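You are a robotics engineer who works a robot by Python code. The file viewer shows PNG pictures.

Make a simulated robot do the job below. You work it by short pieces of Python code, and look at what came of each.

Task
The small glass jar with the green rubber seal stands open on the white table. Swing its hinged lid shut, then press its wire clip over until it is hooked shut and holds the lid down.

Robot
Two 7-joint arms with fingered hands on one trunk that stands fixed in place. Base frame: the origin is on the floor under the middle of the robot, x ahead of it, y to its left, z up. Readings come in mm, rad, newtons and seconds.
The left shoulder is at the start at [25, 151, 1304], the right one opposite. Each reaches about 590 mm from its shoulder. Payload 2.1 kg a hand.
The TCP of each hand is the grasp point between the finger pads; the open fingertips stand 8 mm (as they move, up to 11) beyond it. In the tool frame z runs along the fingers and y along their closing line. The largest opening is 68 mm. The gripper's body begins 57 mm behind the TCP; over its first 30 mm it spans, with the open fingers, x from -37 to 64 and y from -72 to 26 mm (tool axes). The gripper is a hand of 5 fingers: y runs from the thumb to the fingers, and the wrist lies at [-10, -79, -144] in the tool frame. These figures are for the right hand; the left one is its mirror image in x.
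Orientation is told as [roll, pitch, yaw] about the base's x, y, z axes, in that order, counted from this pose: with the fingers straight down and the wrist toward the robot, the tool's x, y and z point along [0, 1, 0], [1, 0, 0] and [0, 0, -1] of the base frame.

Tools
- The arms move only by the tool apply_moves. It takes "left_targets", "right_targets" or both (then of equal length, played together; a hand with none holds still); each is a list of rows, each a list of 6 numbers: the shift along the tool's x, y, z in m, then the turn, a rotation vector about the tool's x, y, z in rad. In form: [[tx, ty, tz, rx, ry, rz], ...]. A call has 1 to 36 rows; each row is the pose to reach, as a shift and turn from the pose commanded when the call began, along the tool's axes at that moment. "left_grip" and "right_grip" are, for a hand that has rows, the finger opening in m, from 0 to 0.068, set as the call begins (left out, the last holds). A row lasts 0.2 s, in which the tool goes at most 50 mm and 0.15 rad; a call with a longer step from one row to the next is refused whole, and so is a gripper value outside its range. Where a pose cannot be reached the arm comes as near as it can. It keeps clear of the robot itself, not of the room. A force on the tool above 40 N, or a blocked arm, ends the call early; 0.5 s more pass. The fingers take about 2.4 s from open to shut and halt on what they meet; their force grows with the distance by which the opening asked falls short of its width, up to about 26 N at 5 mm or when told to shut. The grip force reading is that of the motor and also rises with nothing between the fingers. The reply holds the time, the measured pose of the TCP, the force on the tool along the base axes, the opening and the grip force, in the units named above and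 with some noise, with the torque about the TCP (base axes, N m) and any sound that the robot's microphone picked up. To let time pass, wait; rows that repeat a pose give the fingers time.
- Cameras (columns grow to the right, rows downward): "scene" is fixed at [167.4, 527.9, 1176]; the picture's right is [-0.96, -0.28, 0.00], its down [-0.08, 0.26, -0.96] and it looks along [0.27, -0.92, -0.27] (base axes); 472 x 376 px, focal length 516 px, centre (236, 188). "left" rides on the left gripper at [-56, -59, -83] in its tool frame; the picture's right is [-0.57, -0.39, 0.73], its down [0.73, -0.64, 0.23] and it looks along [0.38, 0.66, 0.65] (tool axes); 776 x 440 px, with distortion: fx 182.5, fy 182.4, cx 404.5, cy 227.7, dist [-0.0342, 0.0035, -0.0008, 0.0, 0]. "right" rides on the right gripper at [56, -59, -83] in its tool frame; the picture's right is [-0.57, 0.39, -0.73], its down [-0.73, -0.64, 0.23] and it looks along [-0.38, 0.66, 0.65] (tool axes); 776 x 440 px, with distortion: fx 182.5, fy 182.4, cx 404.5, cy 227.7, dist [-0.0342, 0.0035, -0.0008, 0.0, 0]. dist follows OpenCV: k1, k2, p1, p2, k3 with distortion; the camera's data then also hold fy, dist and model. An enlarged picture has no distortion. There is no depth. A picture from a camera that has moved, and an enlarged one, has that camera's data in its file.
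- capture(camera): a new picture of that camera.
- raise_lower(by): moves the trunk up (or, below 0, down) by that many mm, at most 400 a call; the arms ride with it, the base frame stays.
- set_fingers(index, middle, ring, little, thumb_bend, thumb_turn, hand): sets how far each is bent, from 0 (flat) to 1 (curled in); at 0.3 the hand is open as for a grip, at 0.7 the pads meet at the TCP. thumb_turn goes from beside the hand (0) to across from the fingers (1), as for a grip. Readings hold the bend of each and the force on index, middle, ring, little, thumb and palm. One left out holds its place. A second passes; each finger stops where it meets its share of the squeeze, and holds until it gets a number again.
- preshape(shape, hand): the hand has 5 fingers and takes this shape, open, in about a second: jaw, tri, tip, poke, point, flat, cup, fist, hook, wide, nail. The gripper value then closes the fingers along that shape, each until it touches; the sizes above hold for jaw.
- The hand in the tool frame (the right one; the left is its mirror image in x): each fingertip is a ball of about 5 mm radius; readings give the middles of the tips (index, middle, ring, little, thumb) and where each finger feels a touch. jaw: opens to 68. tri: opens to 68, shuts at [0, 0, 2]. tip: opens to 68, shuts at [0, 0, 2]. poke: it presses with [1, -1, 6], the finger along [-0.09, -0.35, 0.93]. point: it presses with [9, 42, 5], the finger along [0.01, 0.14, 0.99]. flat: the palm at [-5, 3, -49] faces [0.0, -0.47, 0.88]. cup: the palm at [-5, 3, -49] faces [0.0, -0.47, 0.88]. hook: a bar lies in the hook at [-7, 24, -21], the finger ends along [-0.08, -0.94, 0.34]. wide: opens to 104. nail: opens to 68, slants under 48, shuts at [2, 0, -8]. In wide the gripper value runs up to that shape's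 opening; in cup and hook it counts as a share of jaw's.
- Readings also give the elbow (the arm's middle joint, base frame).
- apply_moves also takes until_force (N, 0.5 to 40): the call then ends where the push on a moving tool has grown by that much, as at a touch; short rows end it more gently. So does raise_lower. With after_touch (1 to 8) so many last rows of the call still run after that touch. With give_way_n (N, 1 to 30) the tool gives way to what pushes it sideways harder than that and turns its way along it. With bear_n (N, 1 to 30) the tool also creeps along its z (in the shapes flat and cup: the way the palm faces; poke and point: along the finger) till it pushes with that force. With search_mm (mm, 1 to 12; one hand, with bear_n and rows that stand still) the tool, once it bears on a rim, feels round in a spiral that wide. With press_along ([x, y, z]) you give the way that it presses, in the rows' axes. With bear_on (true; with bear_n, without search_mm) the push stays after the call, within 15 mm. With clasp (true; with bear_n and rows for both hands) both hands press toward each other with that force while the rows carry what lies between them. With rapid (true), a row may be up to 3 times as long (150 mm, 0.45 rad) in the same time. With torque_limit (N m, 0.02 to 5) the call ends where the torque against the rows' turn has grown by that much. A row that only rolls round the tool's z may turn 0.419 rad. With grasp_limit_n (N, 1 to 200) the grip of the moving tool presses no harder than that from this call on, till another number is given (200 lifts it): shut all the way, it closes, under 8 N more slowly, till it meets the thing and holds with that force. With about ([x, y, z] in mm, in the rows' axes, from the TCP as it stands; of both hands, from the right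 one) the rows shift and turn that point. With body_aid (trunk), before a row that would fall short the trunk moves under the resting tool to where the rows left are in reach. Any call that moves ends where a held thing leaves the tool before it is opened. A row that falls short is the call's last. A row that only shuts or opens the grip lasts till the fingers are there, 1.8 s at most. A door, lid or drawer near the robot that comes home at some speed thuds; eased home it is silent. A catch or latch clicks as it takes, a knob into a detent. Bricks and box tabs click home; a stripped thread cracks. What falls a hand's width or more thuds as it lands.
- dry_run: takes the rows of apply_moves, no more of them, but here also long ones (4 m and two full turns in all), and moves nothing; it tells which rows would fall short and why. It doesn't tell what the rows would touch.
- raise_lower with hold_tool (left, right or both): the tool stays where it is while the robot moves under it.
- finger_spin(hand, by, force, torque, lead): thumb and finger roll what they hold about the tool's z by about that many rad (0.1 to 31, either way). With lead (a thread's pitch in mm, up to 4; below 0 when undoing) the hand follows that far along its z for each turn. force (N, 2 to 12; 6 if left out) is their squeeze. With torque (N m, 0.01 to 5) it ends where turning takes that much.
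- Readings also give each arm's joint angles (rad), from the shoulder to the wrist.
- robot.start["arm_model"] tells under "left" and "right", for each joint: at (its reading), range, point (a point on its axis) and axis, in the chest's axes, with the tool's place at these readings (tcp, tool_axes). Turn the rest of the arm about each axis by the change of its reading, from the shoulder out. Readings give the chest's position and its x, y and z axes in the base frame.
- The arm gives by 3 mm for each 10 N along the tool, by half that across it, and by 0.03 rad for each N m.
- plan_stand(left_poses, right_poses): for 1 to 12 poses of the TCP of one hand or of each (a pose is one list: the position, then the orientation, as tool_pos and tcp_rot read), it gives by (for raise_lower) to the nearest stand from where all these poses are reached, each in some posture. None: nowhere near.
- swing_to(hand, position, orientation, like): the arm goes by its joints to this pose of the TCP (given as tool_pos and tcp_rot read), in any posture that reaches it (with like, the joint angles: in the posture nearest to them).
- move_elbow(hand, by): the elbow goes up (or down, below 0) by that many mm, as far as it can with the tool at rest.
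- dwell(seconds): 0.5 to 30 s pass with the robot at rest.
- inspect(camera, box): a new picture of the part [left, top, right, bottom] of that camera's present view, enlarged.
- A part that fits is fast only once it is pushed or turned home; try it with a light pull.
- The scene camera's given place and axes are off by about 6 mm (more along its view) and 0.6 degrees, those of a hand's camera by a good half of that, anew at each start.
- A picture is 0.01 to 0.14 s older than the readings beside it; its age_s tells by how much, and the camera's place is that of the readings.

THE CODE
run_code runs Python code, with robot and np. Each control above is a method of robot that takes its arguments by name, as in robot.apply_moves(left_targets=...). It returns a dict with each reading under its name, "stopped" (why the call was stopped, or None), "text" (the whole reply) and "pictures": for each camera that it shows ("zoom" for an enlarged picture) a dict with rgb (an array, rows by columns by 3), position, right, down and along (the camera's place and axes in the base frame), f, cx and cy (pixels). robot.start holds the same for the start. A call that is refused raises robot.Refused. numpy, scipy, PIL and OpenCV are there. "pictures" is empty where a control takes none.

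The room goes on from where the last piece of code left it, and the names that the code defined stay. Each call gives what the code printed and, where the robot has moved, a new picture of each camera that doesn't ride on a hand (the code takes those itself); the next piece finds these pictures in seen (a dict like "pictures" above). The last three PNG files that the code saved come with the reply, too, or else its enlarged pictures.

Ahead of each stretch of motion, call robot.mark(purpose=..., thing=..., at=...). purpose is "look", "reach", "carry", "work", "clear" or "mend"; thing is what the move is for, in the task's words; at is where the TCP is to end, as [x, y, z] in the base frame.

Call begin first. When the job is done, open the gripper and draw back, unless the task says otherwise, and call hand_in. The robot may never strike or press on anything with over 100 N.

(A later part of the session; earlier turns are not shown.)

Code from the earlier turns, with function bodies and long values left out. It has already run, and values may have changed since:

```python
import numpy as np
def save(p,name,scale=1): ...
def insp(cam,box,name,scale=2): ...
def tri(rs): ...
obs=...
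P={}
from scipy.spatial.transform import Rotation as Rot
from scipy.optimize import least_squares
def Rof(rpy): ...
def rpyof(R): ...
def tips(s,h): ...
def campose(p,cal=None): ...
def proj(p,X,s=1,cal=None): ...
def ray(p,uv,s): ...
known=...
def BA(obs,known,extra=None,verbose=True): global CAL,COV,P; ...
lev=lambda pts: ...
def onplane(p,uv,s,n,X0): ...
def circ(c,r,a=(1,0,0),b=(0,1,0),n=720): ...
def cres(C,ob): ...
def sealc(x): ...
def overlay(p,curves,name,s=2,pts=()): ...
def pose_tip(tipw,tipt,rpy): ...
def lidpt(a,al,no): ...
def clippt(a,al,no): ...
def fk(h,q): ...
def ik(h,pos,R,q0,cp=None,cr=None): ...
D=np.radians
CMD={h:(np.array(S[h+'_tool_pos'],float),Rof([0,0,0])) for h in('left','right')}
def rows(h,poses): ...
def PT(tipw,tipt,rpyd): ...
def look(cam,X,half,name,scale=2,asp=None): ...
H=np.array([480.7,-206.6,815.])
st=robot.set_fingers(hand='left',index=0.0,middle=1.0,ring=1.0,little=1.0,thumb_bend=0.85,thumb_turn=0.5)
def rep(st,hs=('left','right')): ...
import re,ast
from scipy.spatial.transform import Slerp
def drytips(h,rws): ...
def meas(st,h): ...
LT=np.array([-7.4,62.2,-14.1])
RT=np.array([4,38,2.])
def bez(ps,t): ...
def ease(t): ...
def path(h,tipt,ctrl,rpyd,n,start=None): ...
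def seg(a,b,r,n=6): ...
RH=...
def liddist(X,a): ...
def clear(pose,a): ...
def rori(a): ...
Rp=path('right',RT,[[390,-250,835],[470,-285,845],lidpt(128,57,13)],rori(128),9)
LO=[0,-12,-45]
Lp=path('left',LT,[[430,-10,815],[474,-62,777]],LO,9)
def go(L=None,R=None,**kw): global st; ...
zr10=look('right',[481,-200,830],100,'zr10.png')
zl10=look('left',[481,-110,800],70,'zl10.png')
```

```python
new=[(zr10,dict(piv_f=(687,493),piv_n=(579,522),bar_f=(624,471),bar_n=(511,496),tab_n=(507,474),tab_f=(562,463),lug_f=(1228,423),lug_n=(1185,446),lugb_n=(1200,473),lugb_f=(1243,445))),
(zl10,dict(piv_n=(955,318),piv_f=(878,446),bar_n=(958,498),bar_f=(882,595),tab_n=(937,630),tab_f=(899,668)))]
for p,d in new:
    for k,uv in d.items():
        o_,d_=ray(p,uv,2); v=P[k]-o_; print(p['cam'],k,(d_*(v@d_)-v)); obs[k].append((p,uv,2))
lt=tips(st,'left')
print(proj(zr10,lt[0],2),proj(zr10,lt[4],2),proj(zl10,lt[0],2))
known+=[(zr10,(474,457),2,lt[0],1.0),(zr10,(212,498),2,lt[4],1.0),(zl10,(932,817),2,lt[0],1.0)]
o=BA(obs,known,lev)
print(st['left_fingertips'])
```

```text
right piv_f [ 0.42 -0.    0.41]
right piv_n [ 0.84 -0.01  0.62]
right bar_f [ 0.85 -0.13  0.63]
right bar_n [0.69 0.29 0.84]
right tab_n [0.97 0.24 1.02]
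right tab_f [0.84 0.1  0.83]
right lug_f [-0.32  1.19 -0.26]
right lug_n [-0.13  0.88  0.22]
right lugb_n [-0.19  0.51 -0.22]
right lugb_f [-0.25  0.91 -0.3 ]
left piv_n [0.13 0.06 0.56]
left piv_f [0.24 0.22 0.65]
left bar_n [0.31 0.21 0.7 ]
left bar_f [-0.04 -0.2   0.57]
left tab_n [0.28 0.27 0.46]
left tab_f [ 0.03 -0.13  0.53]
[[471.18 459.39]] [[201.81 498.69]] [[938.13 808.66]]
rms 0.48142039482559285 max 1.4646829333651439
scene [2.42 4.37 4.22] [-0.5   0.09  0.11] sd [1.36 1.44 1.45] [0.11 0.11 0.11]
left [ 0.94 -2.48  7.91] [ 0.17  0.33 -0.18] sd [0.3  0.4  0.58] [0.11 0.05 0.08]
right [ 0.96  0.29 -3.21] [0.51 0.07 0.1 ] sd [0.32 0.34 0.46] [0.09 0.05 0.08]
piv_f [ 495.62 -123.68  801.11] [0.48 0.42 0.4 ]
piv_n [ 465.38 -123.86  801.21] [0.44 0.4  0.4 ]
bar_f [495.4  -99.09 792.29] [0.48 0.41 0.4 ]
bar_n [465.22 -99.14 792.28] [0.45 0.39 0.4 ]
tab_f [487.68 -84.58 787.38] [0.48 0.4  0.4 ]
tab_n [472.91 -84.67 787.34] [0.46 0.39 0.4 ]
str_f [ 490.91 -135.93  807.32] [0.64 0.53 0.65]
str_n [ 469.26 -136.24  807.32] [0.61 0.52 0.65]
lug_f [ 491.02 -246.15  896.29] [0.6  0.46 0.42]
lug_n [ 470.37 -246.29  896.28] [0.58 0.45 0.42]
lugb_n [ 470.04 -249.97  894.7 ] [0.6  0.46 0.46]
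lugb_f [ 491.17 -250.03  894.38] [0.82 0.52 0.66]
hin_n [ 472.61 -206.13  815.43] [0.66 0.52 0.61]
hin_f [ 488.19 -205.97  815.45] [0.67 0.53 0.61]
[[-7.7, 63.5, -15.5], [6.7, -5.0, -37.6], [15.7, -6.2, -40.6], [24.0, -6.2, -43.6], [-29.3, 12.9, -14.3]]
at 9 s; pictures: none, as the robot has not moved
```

```python
H=np.array([480.4,-206.1,815.4]); C=np.array([480.4,-123.8,801.2]); LT=np.array([-7.7,63.5,-15.5])
for h in CMD: CMD[h]=meas(st,h)
def alo(a): return np.interp(a,[0,116,128],[51,66,57])
def nor(a): return np.interp(a,[0,20],[14.5,13])
def lidpose(a): return PT(lidpt(a,alo(a),nor(a)),RT,rori(a))
A1=[123,118,114.5,111,106,100,94]
A2=[89,84,79,73,66,58,49,40,31,23,16,11,7]
print(robot.dry_run(right_targets=rows('right',[lidpose(a) for a in A1+A2]))['text'])
robot.mark(purpose='work',thing='hinged lid of the small glass jar',at=[float(v) for v in lidpose(0)[0]])
go(R=[lidpose(a) for a in A1])
zr11=look('right',[481,-190,830],85,None)
def jarcurves(): 
    c=np.array([480.4,-169.7,807.2]); return [circ(c,35),circ(c-[0,0,65],37)]
overlay(zr11,jarcurves(),'a.png',2,[P[k] for k in P if k[:3] in('piv','bar','tab','hin')])
```

```text
every row is in reach
right fingertips at the last pose, as now bent (base frame): [[480.0, -155.0, 836.0], [485.0, -165.0, 833.0], [490.0, -175.0, 835.0], [493.0, -186.0, 846.0], [412.0, -191.0, 836.0]]
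right err [0.49 0.7  0.57] [0.32 0.2  0.19]
t 10.8 stopped: None
left pos [441.6, -15.7, 749.6] rpy [ -0.11 -11.63 -44.69] F [-0.1, 0.3, -0.9] T [-0.04, 0.01, 0.04] 
   bend [0.0, 1.0, 1.0, 1.0, 0.91, 0.58] ff [0.1, 0.0, 0.1, 0.1, 0.1, 0.0] q [0.78, 0.19, -0.698, 1.344, 0.691, -0.911, -0.199] 
   tips [[478.2, -62.7, 777.6], [437.5, -2.1, 785.4], [442.6, 5.5, 788.1], [448.0, 11.9, 791.0], [427.9, -43.4, 766.3]]
right pos [445.2, -235.4, 872.5] rpy [28.76 -8.08 12.83] F [-0.4, -0.5, -0.1] T [0.02, 0.0, -0.04] 
   bend [0.3, 0.3, 0.3, 0.3, 0.3, 0.97] ff [0.1, 0.1, 0.0, 0.0, 0.0, 0.0] q [0.85, 0.71, -0.086, 1.295, 1.311, -1.365, -0.126] 
   tips [[480.7, -223.3, 878.6], [483.8, -231.4, 872.1], [487.0, -242.4, 868.8], [487.8, -256.4, 874.7], [407.6, -243.6, 866.1]]
  | right joints allow a turn about the tool's z of: [2.094, -0.698]
  | chest position: [34.4, -0.9, 1024.0]
at 11 s; pictures: scene, a.png
```

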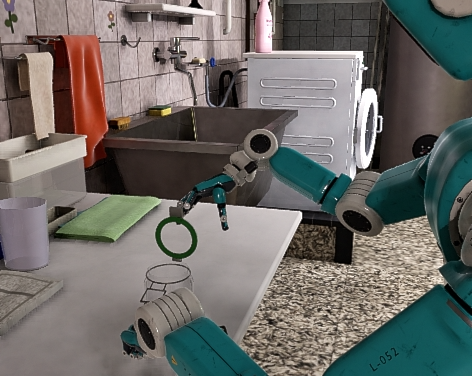

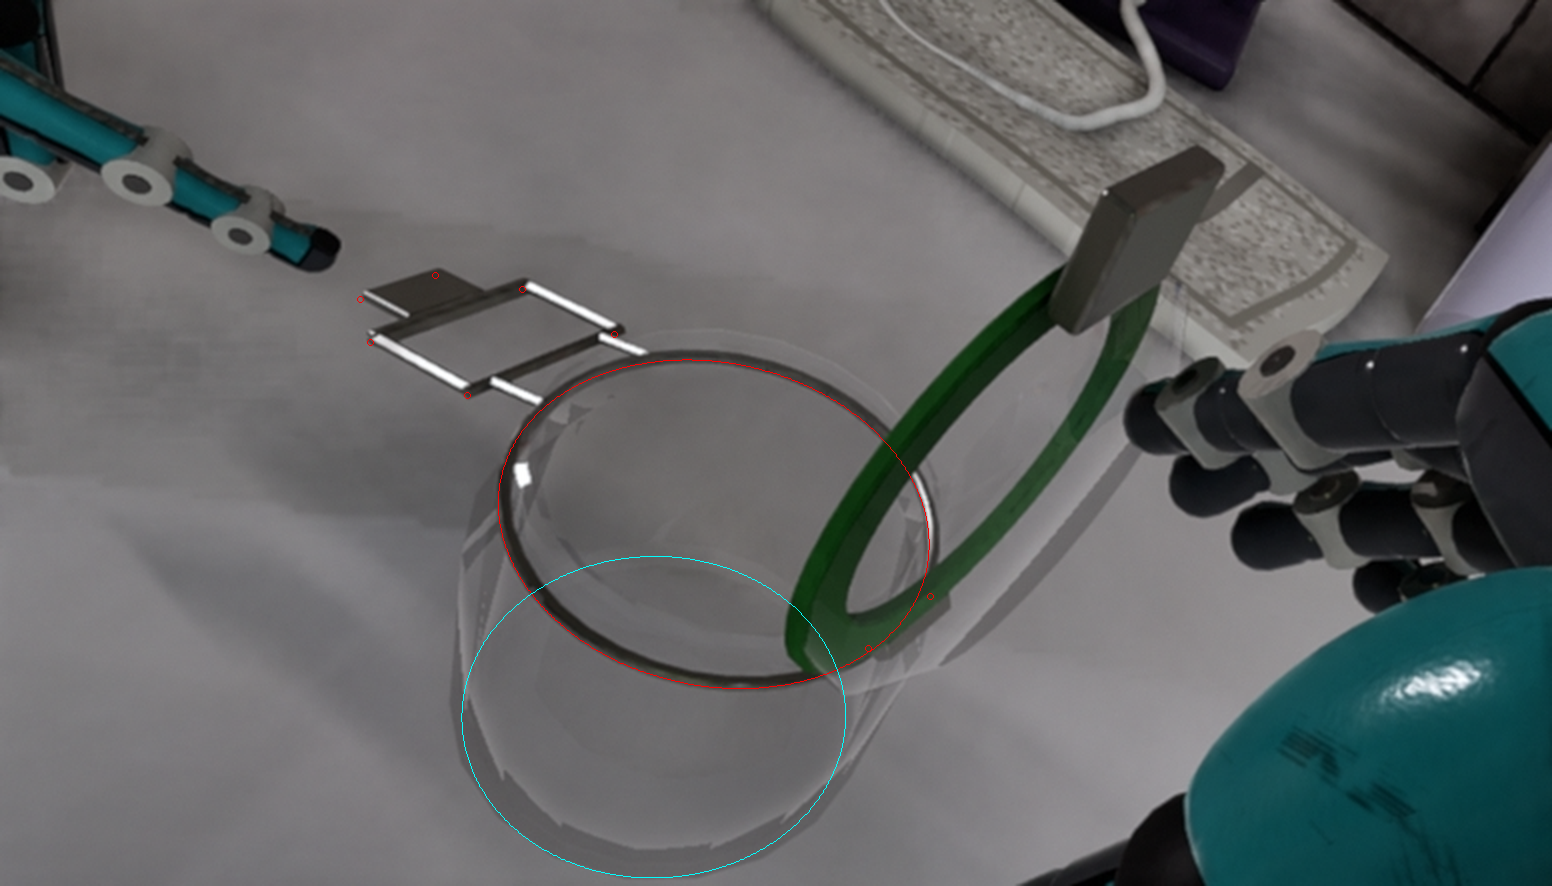

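```python
go(R=[lidpose(a) for a in A2])
zr12=look('right',[481,-150,815],75,None)
overlay(zr12,jarcurves(),'a.png',2,[P[k] for k in P if k[:3] in('piv','bar','tab','hin')]+[lidpt(0,90.3,6.3)+[s,0,0] for s in(-10.4,10.4)])
zl12=look('left',[481,-135,810],55,None)
overlay(zl12,jarcurves(),'b.png',2,[P[k] for k in P if k[:3] in('piv','bar','tab','hin')]+[lidpt(0,90.3,6.3)+[s,0,0] for s in(-10.4,10.4)])
```

```text
right err [0.38 0.45 0.66] [ 0.41 -0.19  0.12]
t 13.7 stopped: None
left pos [441.6, -15.8, 749.6] rpy [ -0.11 -11.63 -44.69] F [0.0, 0.6, -0.3] T [-0.01, 0.01, -0.01] 
   bend [0.0, 1.0, 1.0, 1.0, 0.91, 0.58] ff [0.0, 0.0, 0.0, 0.0, 0.0, 0.0] q [0.78, 0.19, -0.7, 1.344, 0.689, -0.911, -0.197] 
   tips [[478.2, -62.8, 777.6], [437.5, -2.2, 785.4], [442.6, 5.4, 788.1], [448.0, 11.8, 791.0], [427.9, -43.5, 766.3]]
right pos [447.8, -175.2, 837.4] rpy [ 7.85 -0.8  24.18] F [-0.1, 0.5, 0.0] T [0.01, 0.03, 0.01] 
   bend [0.3, 0.3, 0.3, 0.3, 0.3, 0.97] ff [0.1, 0.1, 0.0, 0.0, 0.0, 0.1] q [0.906, 0.62, -0.386, 1.482, 0.998, -1.379, -0.065] 
   tips [[480.7, -156.1, 837.3], [485.2, -165.4, 834.1], [490.3, -176.3, 835.1], [493.2, -186.7, 845.8], [412.2, -191.1, 835.8]]
  | right joints allow a turn about the tool's z of: [2.269, -0.873]
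  | chest position: [34.4, -0.5, 1024.0]
  | heard: thud
at 14 s; pictures: scene, a.png, b.png
```

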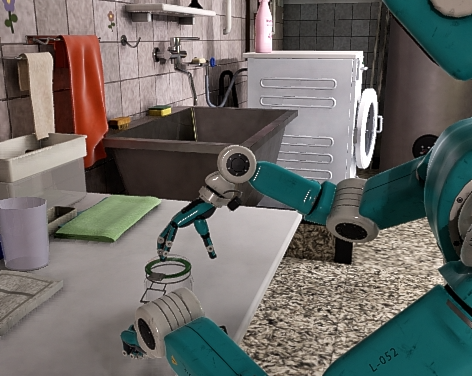

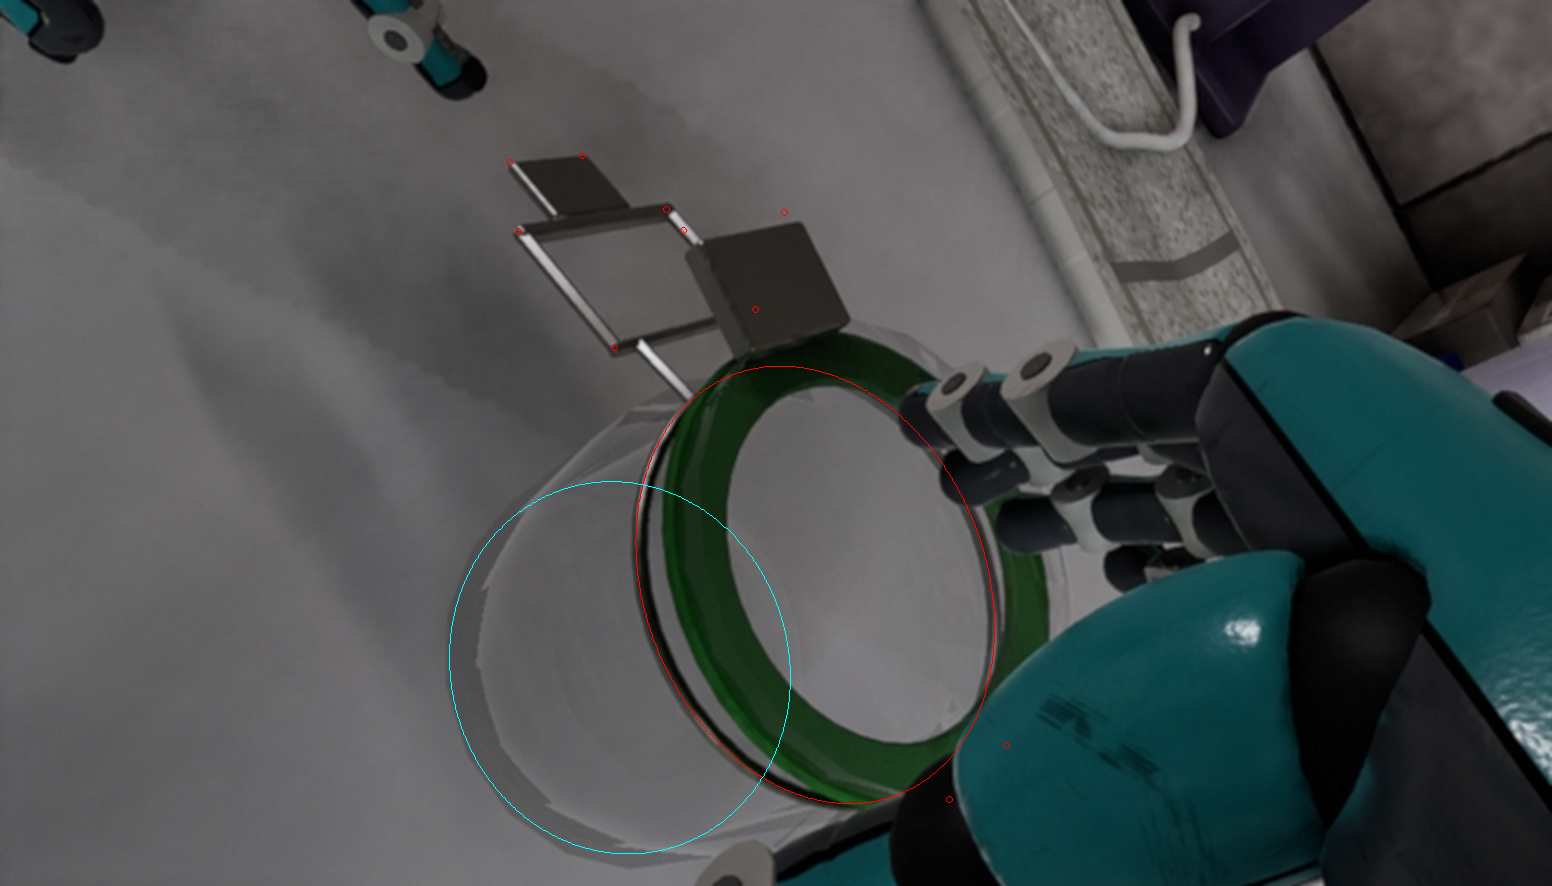

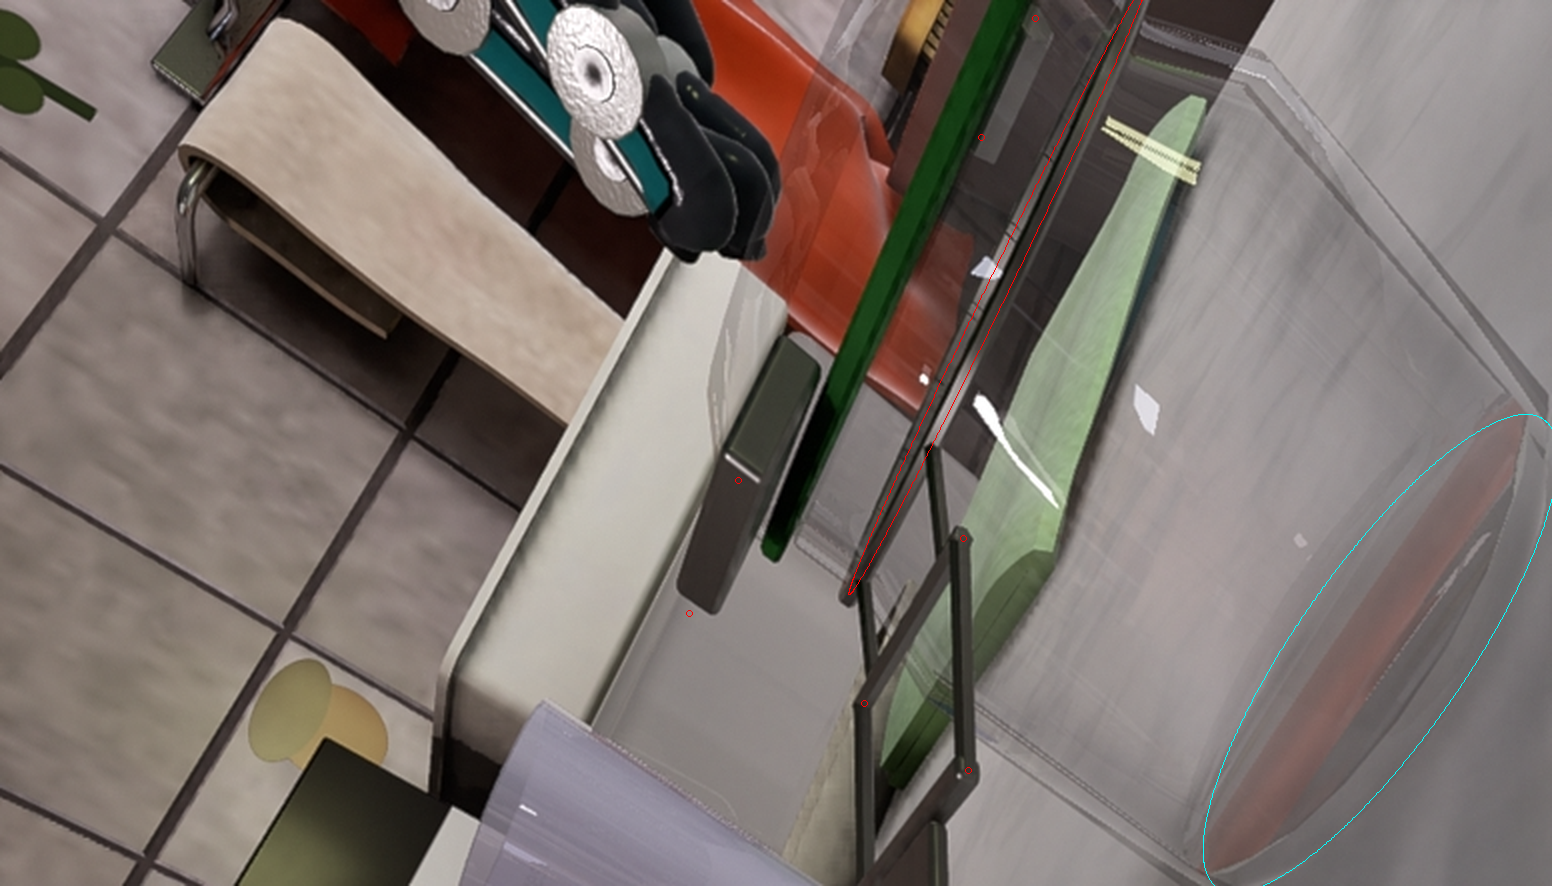

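```python
p,R=CMD['right']
robot.mark(purpose='work',thing='hinged lid of the small glass jar',at=[float(v) for v in p-[0,0,6]])
go(R=[(p-[0,0,d],R) for d in (1,2,2.5,3,3)],bear_n=12,bear_on=True,press_along=[float(v) for v in R.T@[0,0,-1]])
zl13=look('left',[481,-135,810],55,None)
overlay(zl13,jarcurves(),'b.png',2,[P[k] for k in P if k[:3] in('piv','bar','tab','hin')])
zr13=look('right',[481,-150,815],75,None)
overlay(zr13,jarcurves(),'a.png',2,[P[k] for k in P if k[:3] in('piv','bar','tab','hin')])
print(tri([ray(zr12,(700,243),2),ray(zl12,(725,456),2)]),tri([ray(zr12,(802,222),2),ray(zl12,(678,592),2)]))
```

```text
right err [0.68 0.95 2.66] [ 0.58 -1.42  0.05]
t 15.2 stopped: None
left pos [440.6, -14.1, 749.6] rpy [ -0.11 -11.86 -44.69] F [0.3, 0.6, -0.2] T [0.0, -0.03, 0.0] 
   bend [0.0, 1.0, 1.0, 1.0, 0.91, 0.58] ff [0.1, 0.0, 0.0, 0.0, 0.0, 0.0] q [0.787, 0.185, -0.7, 1.323, 0.698, -0.904, -0.208] 
   tips [[477.1, -61.0, 777.8], [436.4, -0.4, 785.4], [441.5, 7.3, 788.0], [446.9, 13.6, 790.9], [426.9, -41.7, 766.3]]
right pos [448.1, -174.7, 836.4] rpy [ 7.51 -2.01 24.12] F [-3.1, -1.7, 14.2] T [0.14, -0.52, -0.02] 
   bend [0.3, 0.31, 0.3, 0.3, 0.3, 0.97] ff [0.0, 14.7, 0.0, 0.0, 0.0, 0.1] q [0.899, 0.613, -0.384, 1.466, 0.991, -1.349, -0.082] 
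   tips [[481.0, -155.7, 837.0], [485.8, -165.1, 833.9], [490.6, -175.8, 835.0], [493.3, -186.3, 845.8], [412.5, -190.6, 834.0]]
  | right_still pressing with: 12
  | right_touch: [-, [-9.9, 40.4, 7.9], -, -, -]
  | right joints allow a turn about the tool's z of: [2.269, -0.873]
  | chest position: [30.6, -1.2, 1024.3]
(array([ 470.7 , -118.37,  823.36]), array([0.45, 0.45])) (array([ 491.75, -118.27,  823.47]), array([0.22, 0.22]))
at 15 s; pictures: scene, b.png, a.png
```

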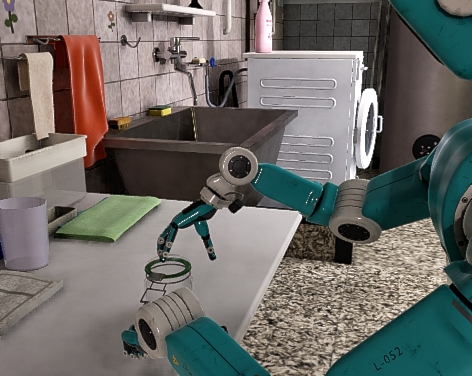

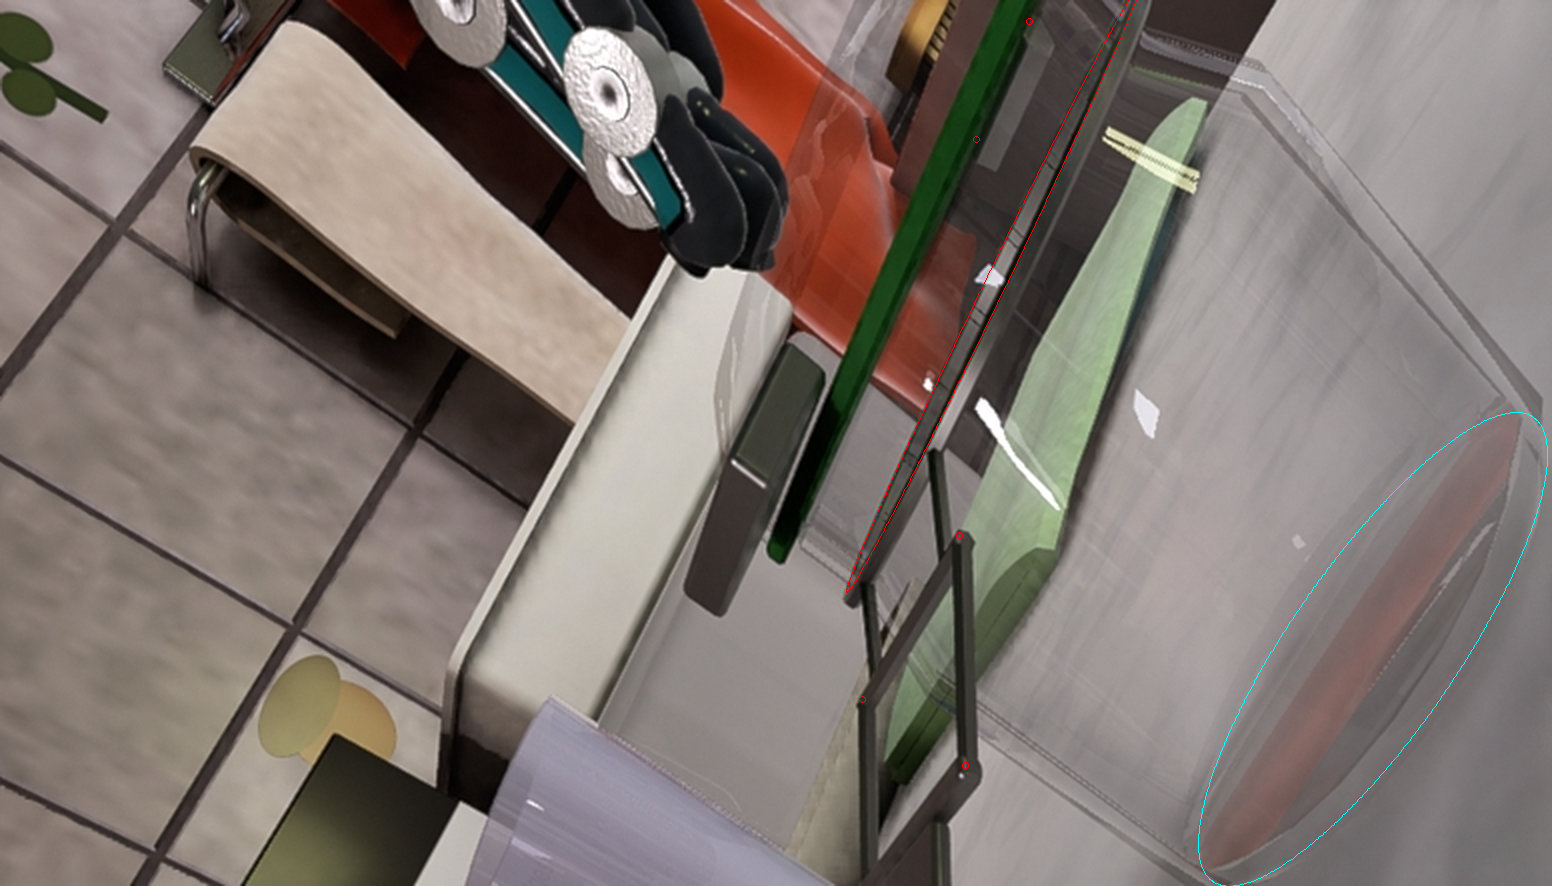

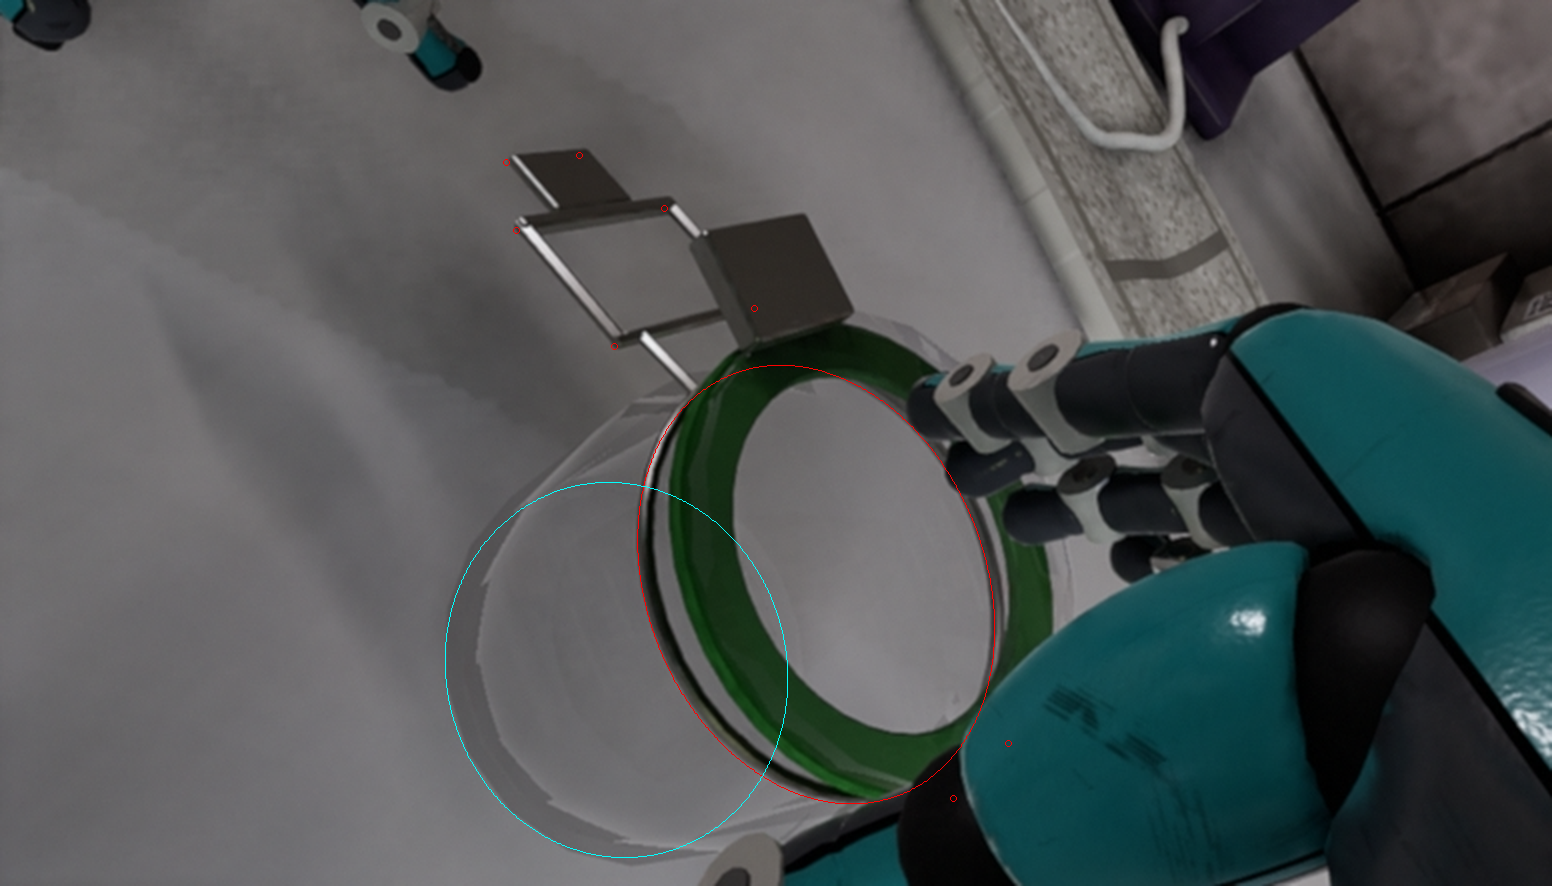

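```python
CMD['left']=meas(st,'left')
def lori(a): return [0,np.interp(a,[-20,90],[-12,-16]),np.interp(a,[-20,90],[-45,-52])]
def clippose(a): return PT(clippt(a,np.interp(a,[-20,60,110],[36,37,34]),-6.3),LT,lori(a))
Lq=[PT(t,LT,lori(-20)) for t in([478.5,-68,777.3],[480,-80,777],[480.4,-91,778.5])]+[clippose(a) for a in(-14,-1,13,27,40,50,56)]
print(robot.dry_run(left_targets=rows('left',Lq+[clippose(a) for a in(70,90,110,120)]))['text'])
robot.mark(purpose='work',thing='wire clip',at=[float(v) for v in clippose(100)[0]])
go(L=Lq)
def cliplook(n):
    a=look('left',[481,-125,820],45,None); b=look('right',[481,-125,820],50,None)
    save(a,'a.png',2); save(b,'b.png',2); return a,b
zl14,zr14=cliplook(14)
```

```text
every row is in reach
left fingertips at the last pose, as now bent (base frame): [[477.0, -136.0, 835.0], [445.0, -70.0, 838.0], [451.0, -63.0, 841.0], [456.0, -57.0, 843.0], [430.0, -112.0, 820.0]]
left err [-3.53  0.14  1.76] [-0.14 -0.04 -0.14]
t 17.7 stopped: None
left pos [445.7, -48.9, 798.9] rpy [ -0.06 -14.9  -49.96] F [-0.8, 0.9, -0.4] T [0.04, 0.02, 0.03] 
   bend [0.01, 1.0, 1.0, 1.0, 0.91, 0.58] ff [0.2, 0.1, 0.0, 0.0, 0.1, 0.1] q [0.901, 0.112, -0.702, 1.337, 0.749, -0.986, -0.222] 
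   tips [[475.9, -96.7, 828.7], [441.5, -33.5, 833.9], [447.2, -26.2, 836.5], [453.0, -20.3, 839.4], [428.9, -74.5, 816.1]]
right pos [447.9, -174.6, 836.3] rpy [ 7.62 -1.49 24.12] F [-2.3, -1.6, 10.5] T [0.08, -0.41, -0.01] 
   bend [0.3, 0.3, 0.3, 0.3, 0.3, 0.97] ff [0.0, 10.6, 0.0, 0.0, 0.0, 0.1] q [0.902, 0.614, -0.386, 1.47, 0.993, -1.358, -0.079] 
   tips [[480.8, -155.6, 836.6], [487.2, -165.4, 834.2], [490.4, -175.7, 834.5], [493.1, -186.1, 845.3], [412.3, -190.5, 834.3]]
  | right_still pressing with: 12
  | right_touch: [-, [-9.9, 41.0, 6.9], -, -, -]
  | left joints allow a turn about the tool's z of: [0.873, -1.92]
  | chest position: [31.8, -2.1, 1024.2]
at 18 s; pictures: scene, a.png, b.png
```

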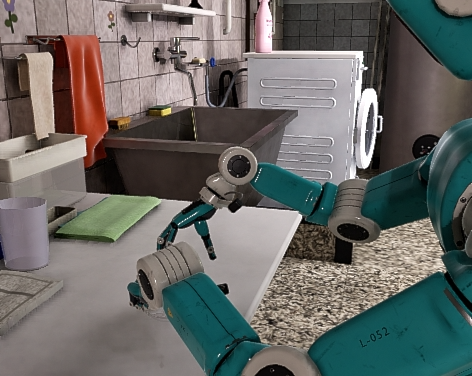

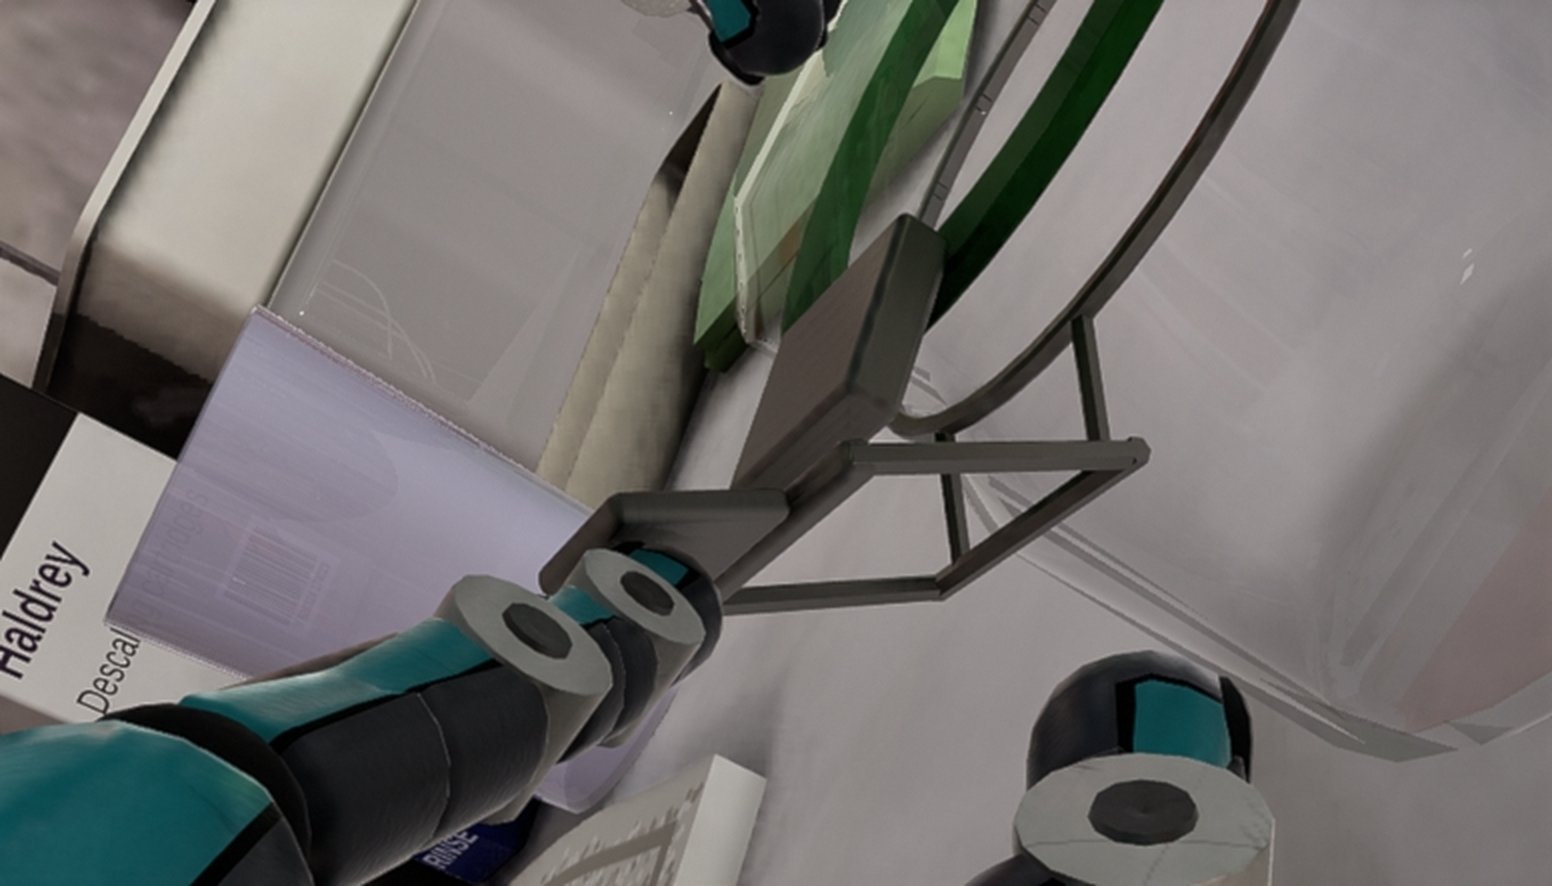

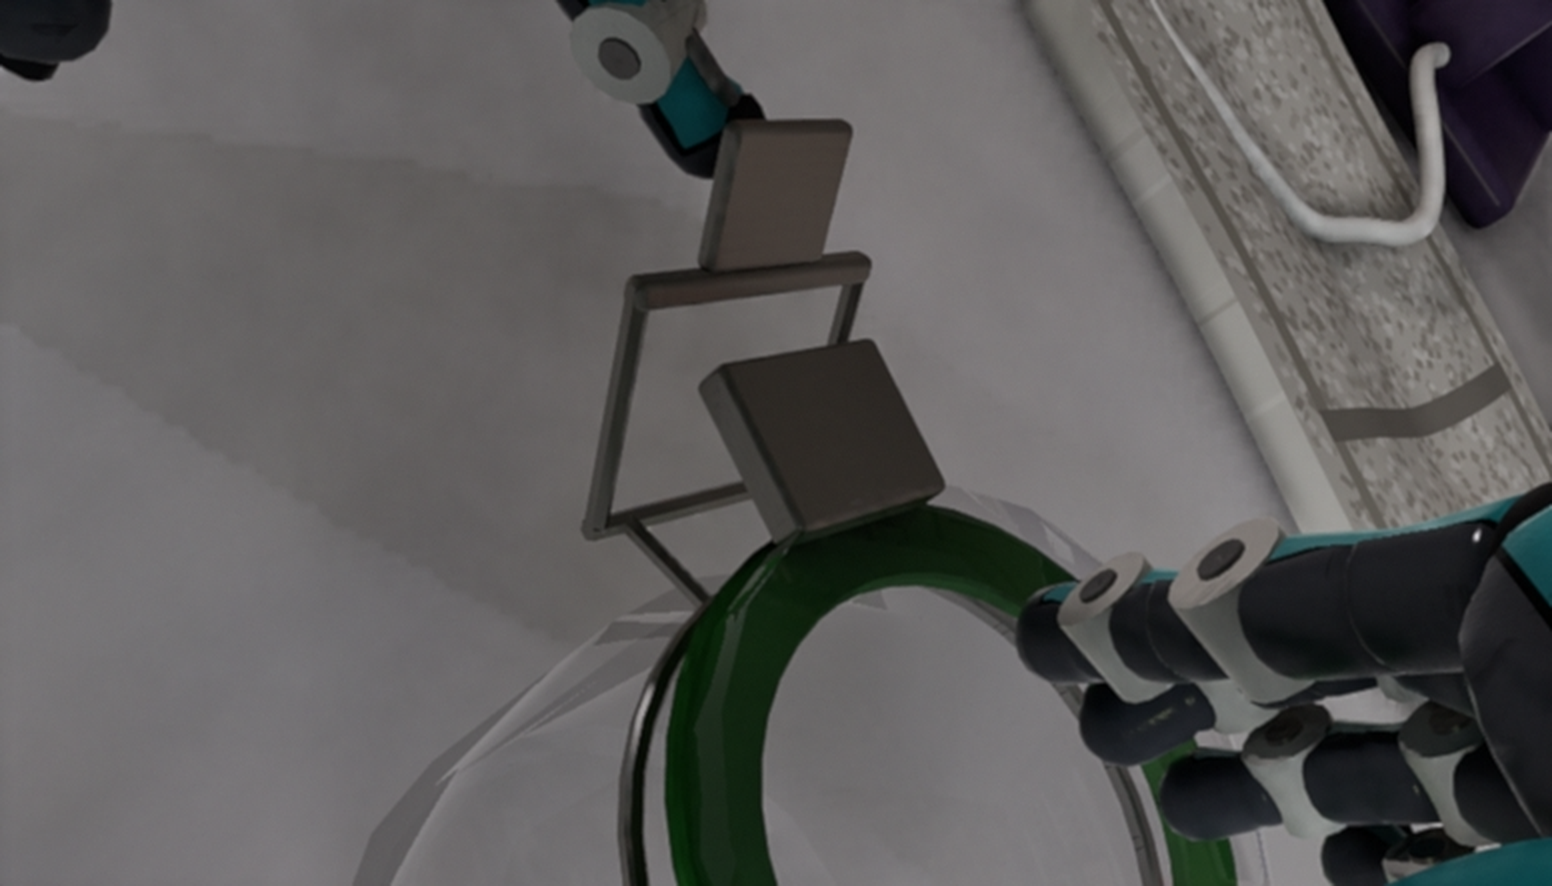

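```python
CMD['left']=meas(st,'left'); LT=np.array([-7.5,62.8,-14.8]); C=np.array([481.2,-123.8,801.2])
Lq=[clippose(a) for a in(62,68,74,80,85,90,94,98,101)]
Lq[0]=(Lq[0][0]-[3,0,0],Lq[0][1]); Lq[1]=(Lq[1][0]-[1,0,0],Lq[1][1])
go(L=Lq,until_force=10)
zl15,zr15=cliplook(15)
```

```text
left err [ 2.24  1.43 -0.67] [ 0.07 -0.16  0.25]
t 20.0 stopped: None
left pos [454.7, -73.8, 804.1] rpy [  0.17 -16.04 -51.8 ] F [-0.1, 3.8, -1.4] T [-0.08, 0.02, 0.12] 
   bend [0.0, 1.0, 1.0, 1.0, 0.91, 0.58] ff [3.5, 0.1, 0.0, 0.0, 0.0, 0.0] q [0.962, 0.021, -0.719, 1.201, 0.761, -0.939, -0.269] 
   tips [[477.9, -127.5, 838.2], [450.5, -57.8, 838.9], [456.3, -50.7, 841.5], [462.3, -44.9, 844.4], [436.9, -98.6, 821.3]]
right pos [448.5, -174.7, 836.1] rpy [ 7.39 -1.6  23.95] F [-0.8, -3.0, 9.6] T [0.05, -0.43, -0.13] 
   bend [0.3, 0.27, 0.3, 0.3, 0.3, 0.97] ff [0.1, 8.9, 0.0, 0.0, 0.0, 0.0] q [0.899, 0.616, -0.384, 1.475, 0.99, -1.356, -0.073] 
   tips [[481.5, -155.8, 836.5], [490.3, -165.5, 834.6], [491.0, -176.0, 834.5], [493.7, -186.4, 845.3], [412.9, -190.5, 834.0]]
  | left_touch: [[-19.0, 68.4, -17.7], -, -, -, -]
  | right_still pressing with: 12
  | right_touch: [-, [-11.9, 43.0, 6.4], -, -, -]
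  | left joints allow a turn about the tool's z of: [0.698, -1.745]
  | chest position: [33.1, -0.3, 1023.5]
  | heard: click
at 20 s; pictures: scene, a.png, b.png
```

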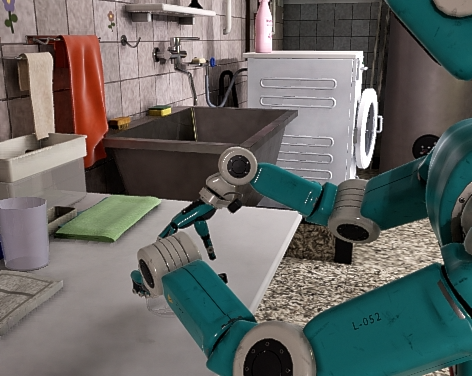

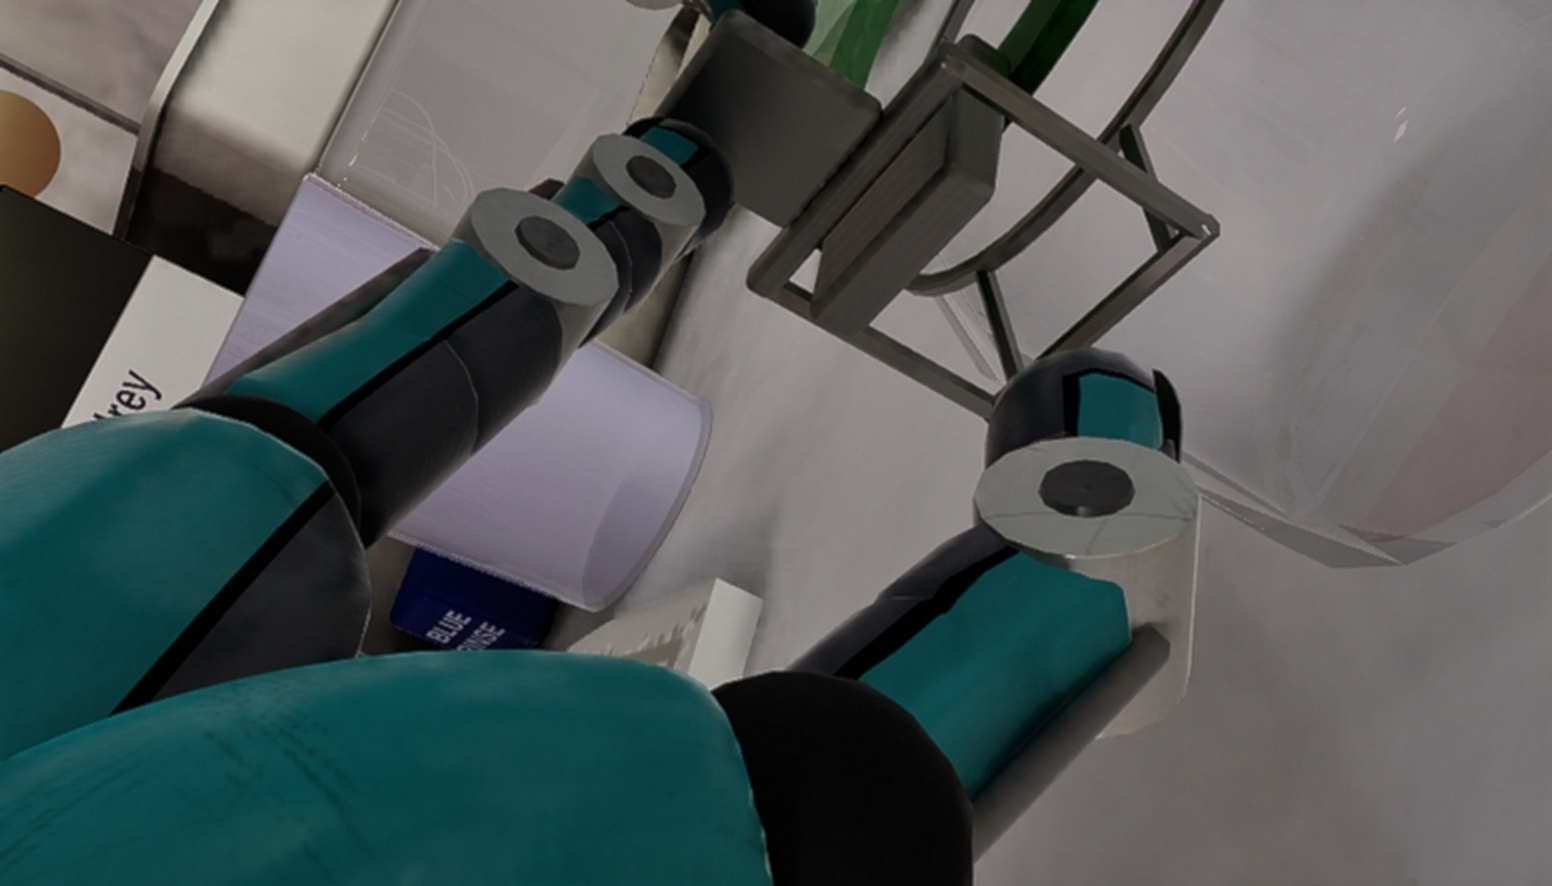

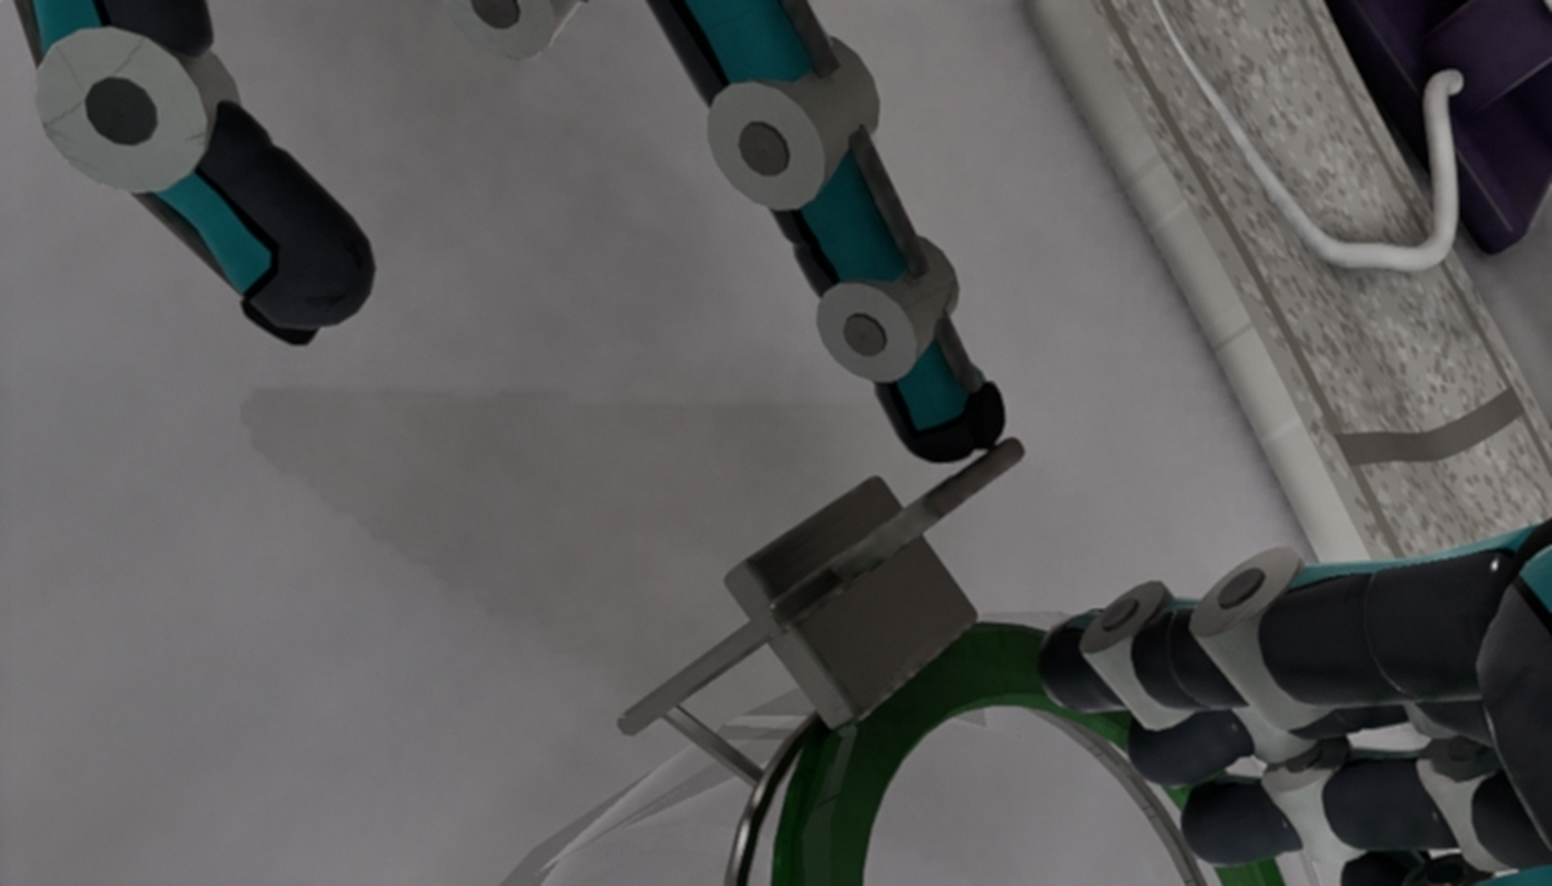

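```python
J0=np.array([480.5,-169.8,807.2])
def jp(x,v): return np.array([x[0],x[1],x[2]])+Rot.from_euler('z',x[3]).apply(v)
def cl(a,r,s): return np.array([s,46+r*np.cos(a),-6+r*np.sin(a)])
def model(x): 
    return dict(piv_n=jp(x,cl(0,0,-15.1)),piv_f=jp(x,cl(0,0,15.1)),bar_n=jp(x,cl(x[4],26.2,-15.1)),bar_f=jp(x,cl(x[4],26.2,15.1)),tab_n=jp(x,cl(x[4],41.5,-7.4)),tab_f=jp(x,cl(x[4],41.5,7.4)),
      lt_n=jp(x,[-10.5,51.5,x[5]]),lt_f=jp(x,[10.5,51.5,x[5]]),str_n=jp(x,[-10.8,33.6,0]))
def fitjar(ob,rob=()):
    def r(x):
        m=model(x); out=[]
        for p,d in ob:
            for k,uv in d.items():
                o_,d_=ray(p,uv,2); out+=list(np.cross(m[k]-o_,d_))
        if rob: out+=cres(circ(x[:3],35),rob)
        return out
    o=least_squares(r,np.r_[J0,0.3,1.57,16]); print('centre',o.x[:3],'shift',o.x[:3]-J0,'yaw',np.degrees(o.x[3]),'clip',np.degrees(o.x[4]),'lug top',o.x[5],'res',np.abs(o.fun).max()); return o.x
x=fitjar([(zl15,dict(piv_n=(1206,228),bar_n=(957,55),bar_f=(765,280),lt_n=(950,168),lt_f=(815,310),tab_n=(735,15))),(zr15,dict(piv_n=(626,722),bar_n=(775,618),lt_n=(748,562),lt_f=(878,477),tab_f=(1016,447)))])
zl16=look('left',[470,-135,815],22,'a.png')
zr16=look('right',[478,-160,800],80,None); overlay(zr16,jarcurves()+[circ(x[:3],35)],'b.png',2,list(model(x).values()))
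```

```text
centre [ 482.   -182.85  807.89] shift [  1.5  -13.05   0.69] yaw 12.557135012280302 clip 89.88816389451108 lug top 16.64794809473924 res 0.6830970026626915
at 20 s; pictures: a.png, b.png
```

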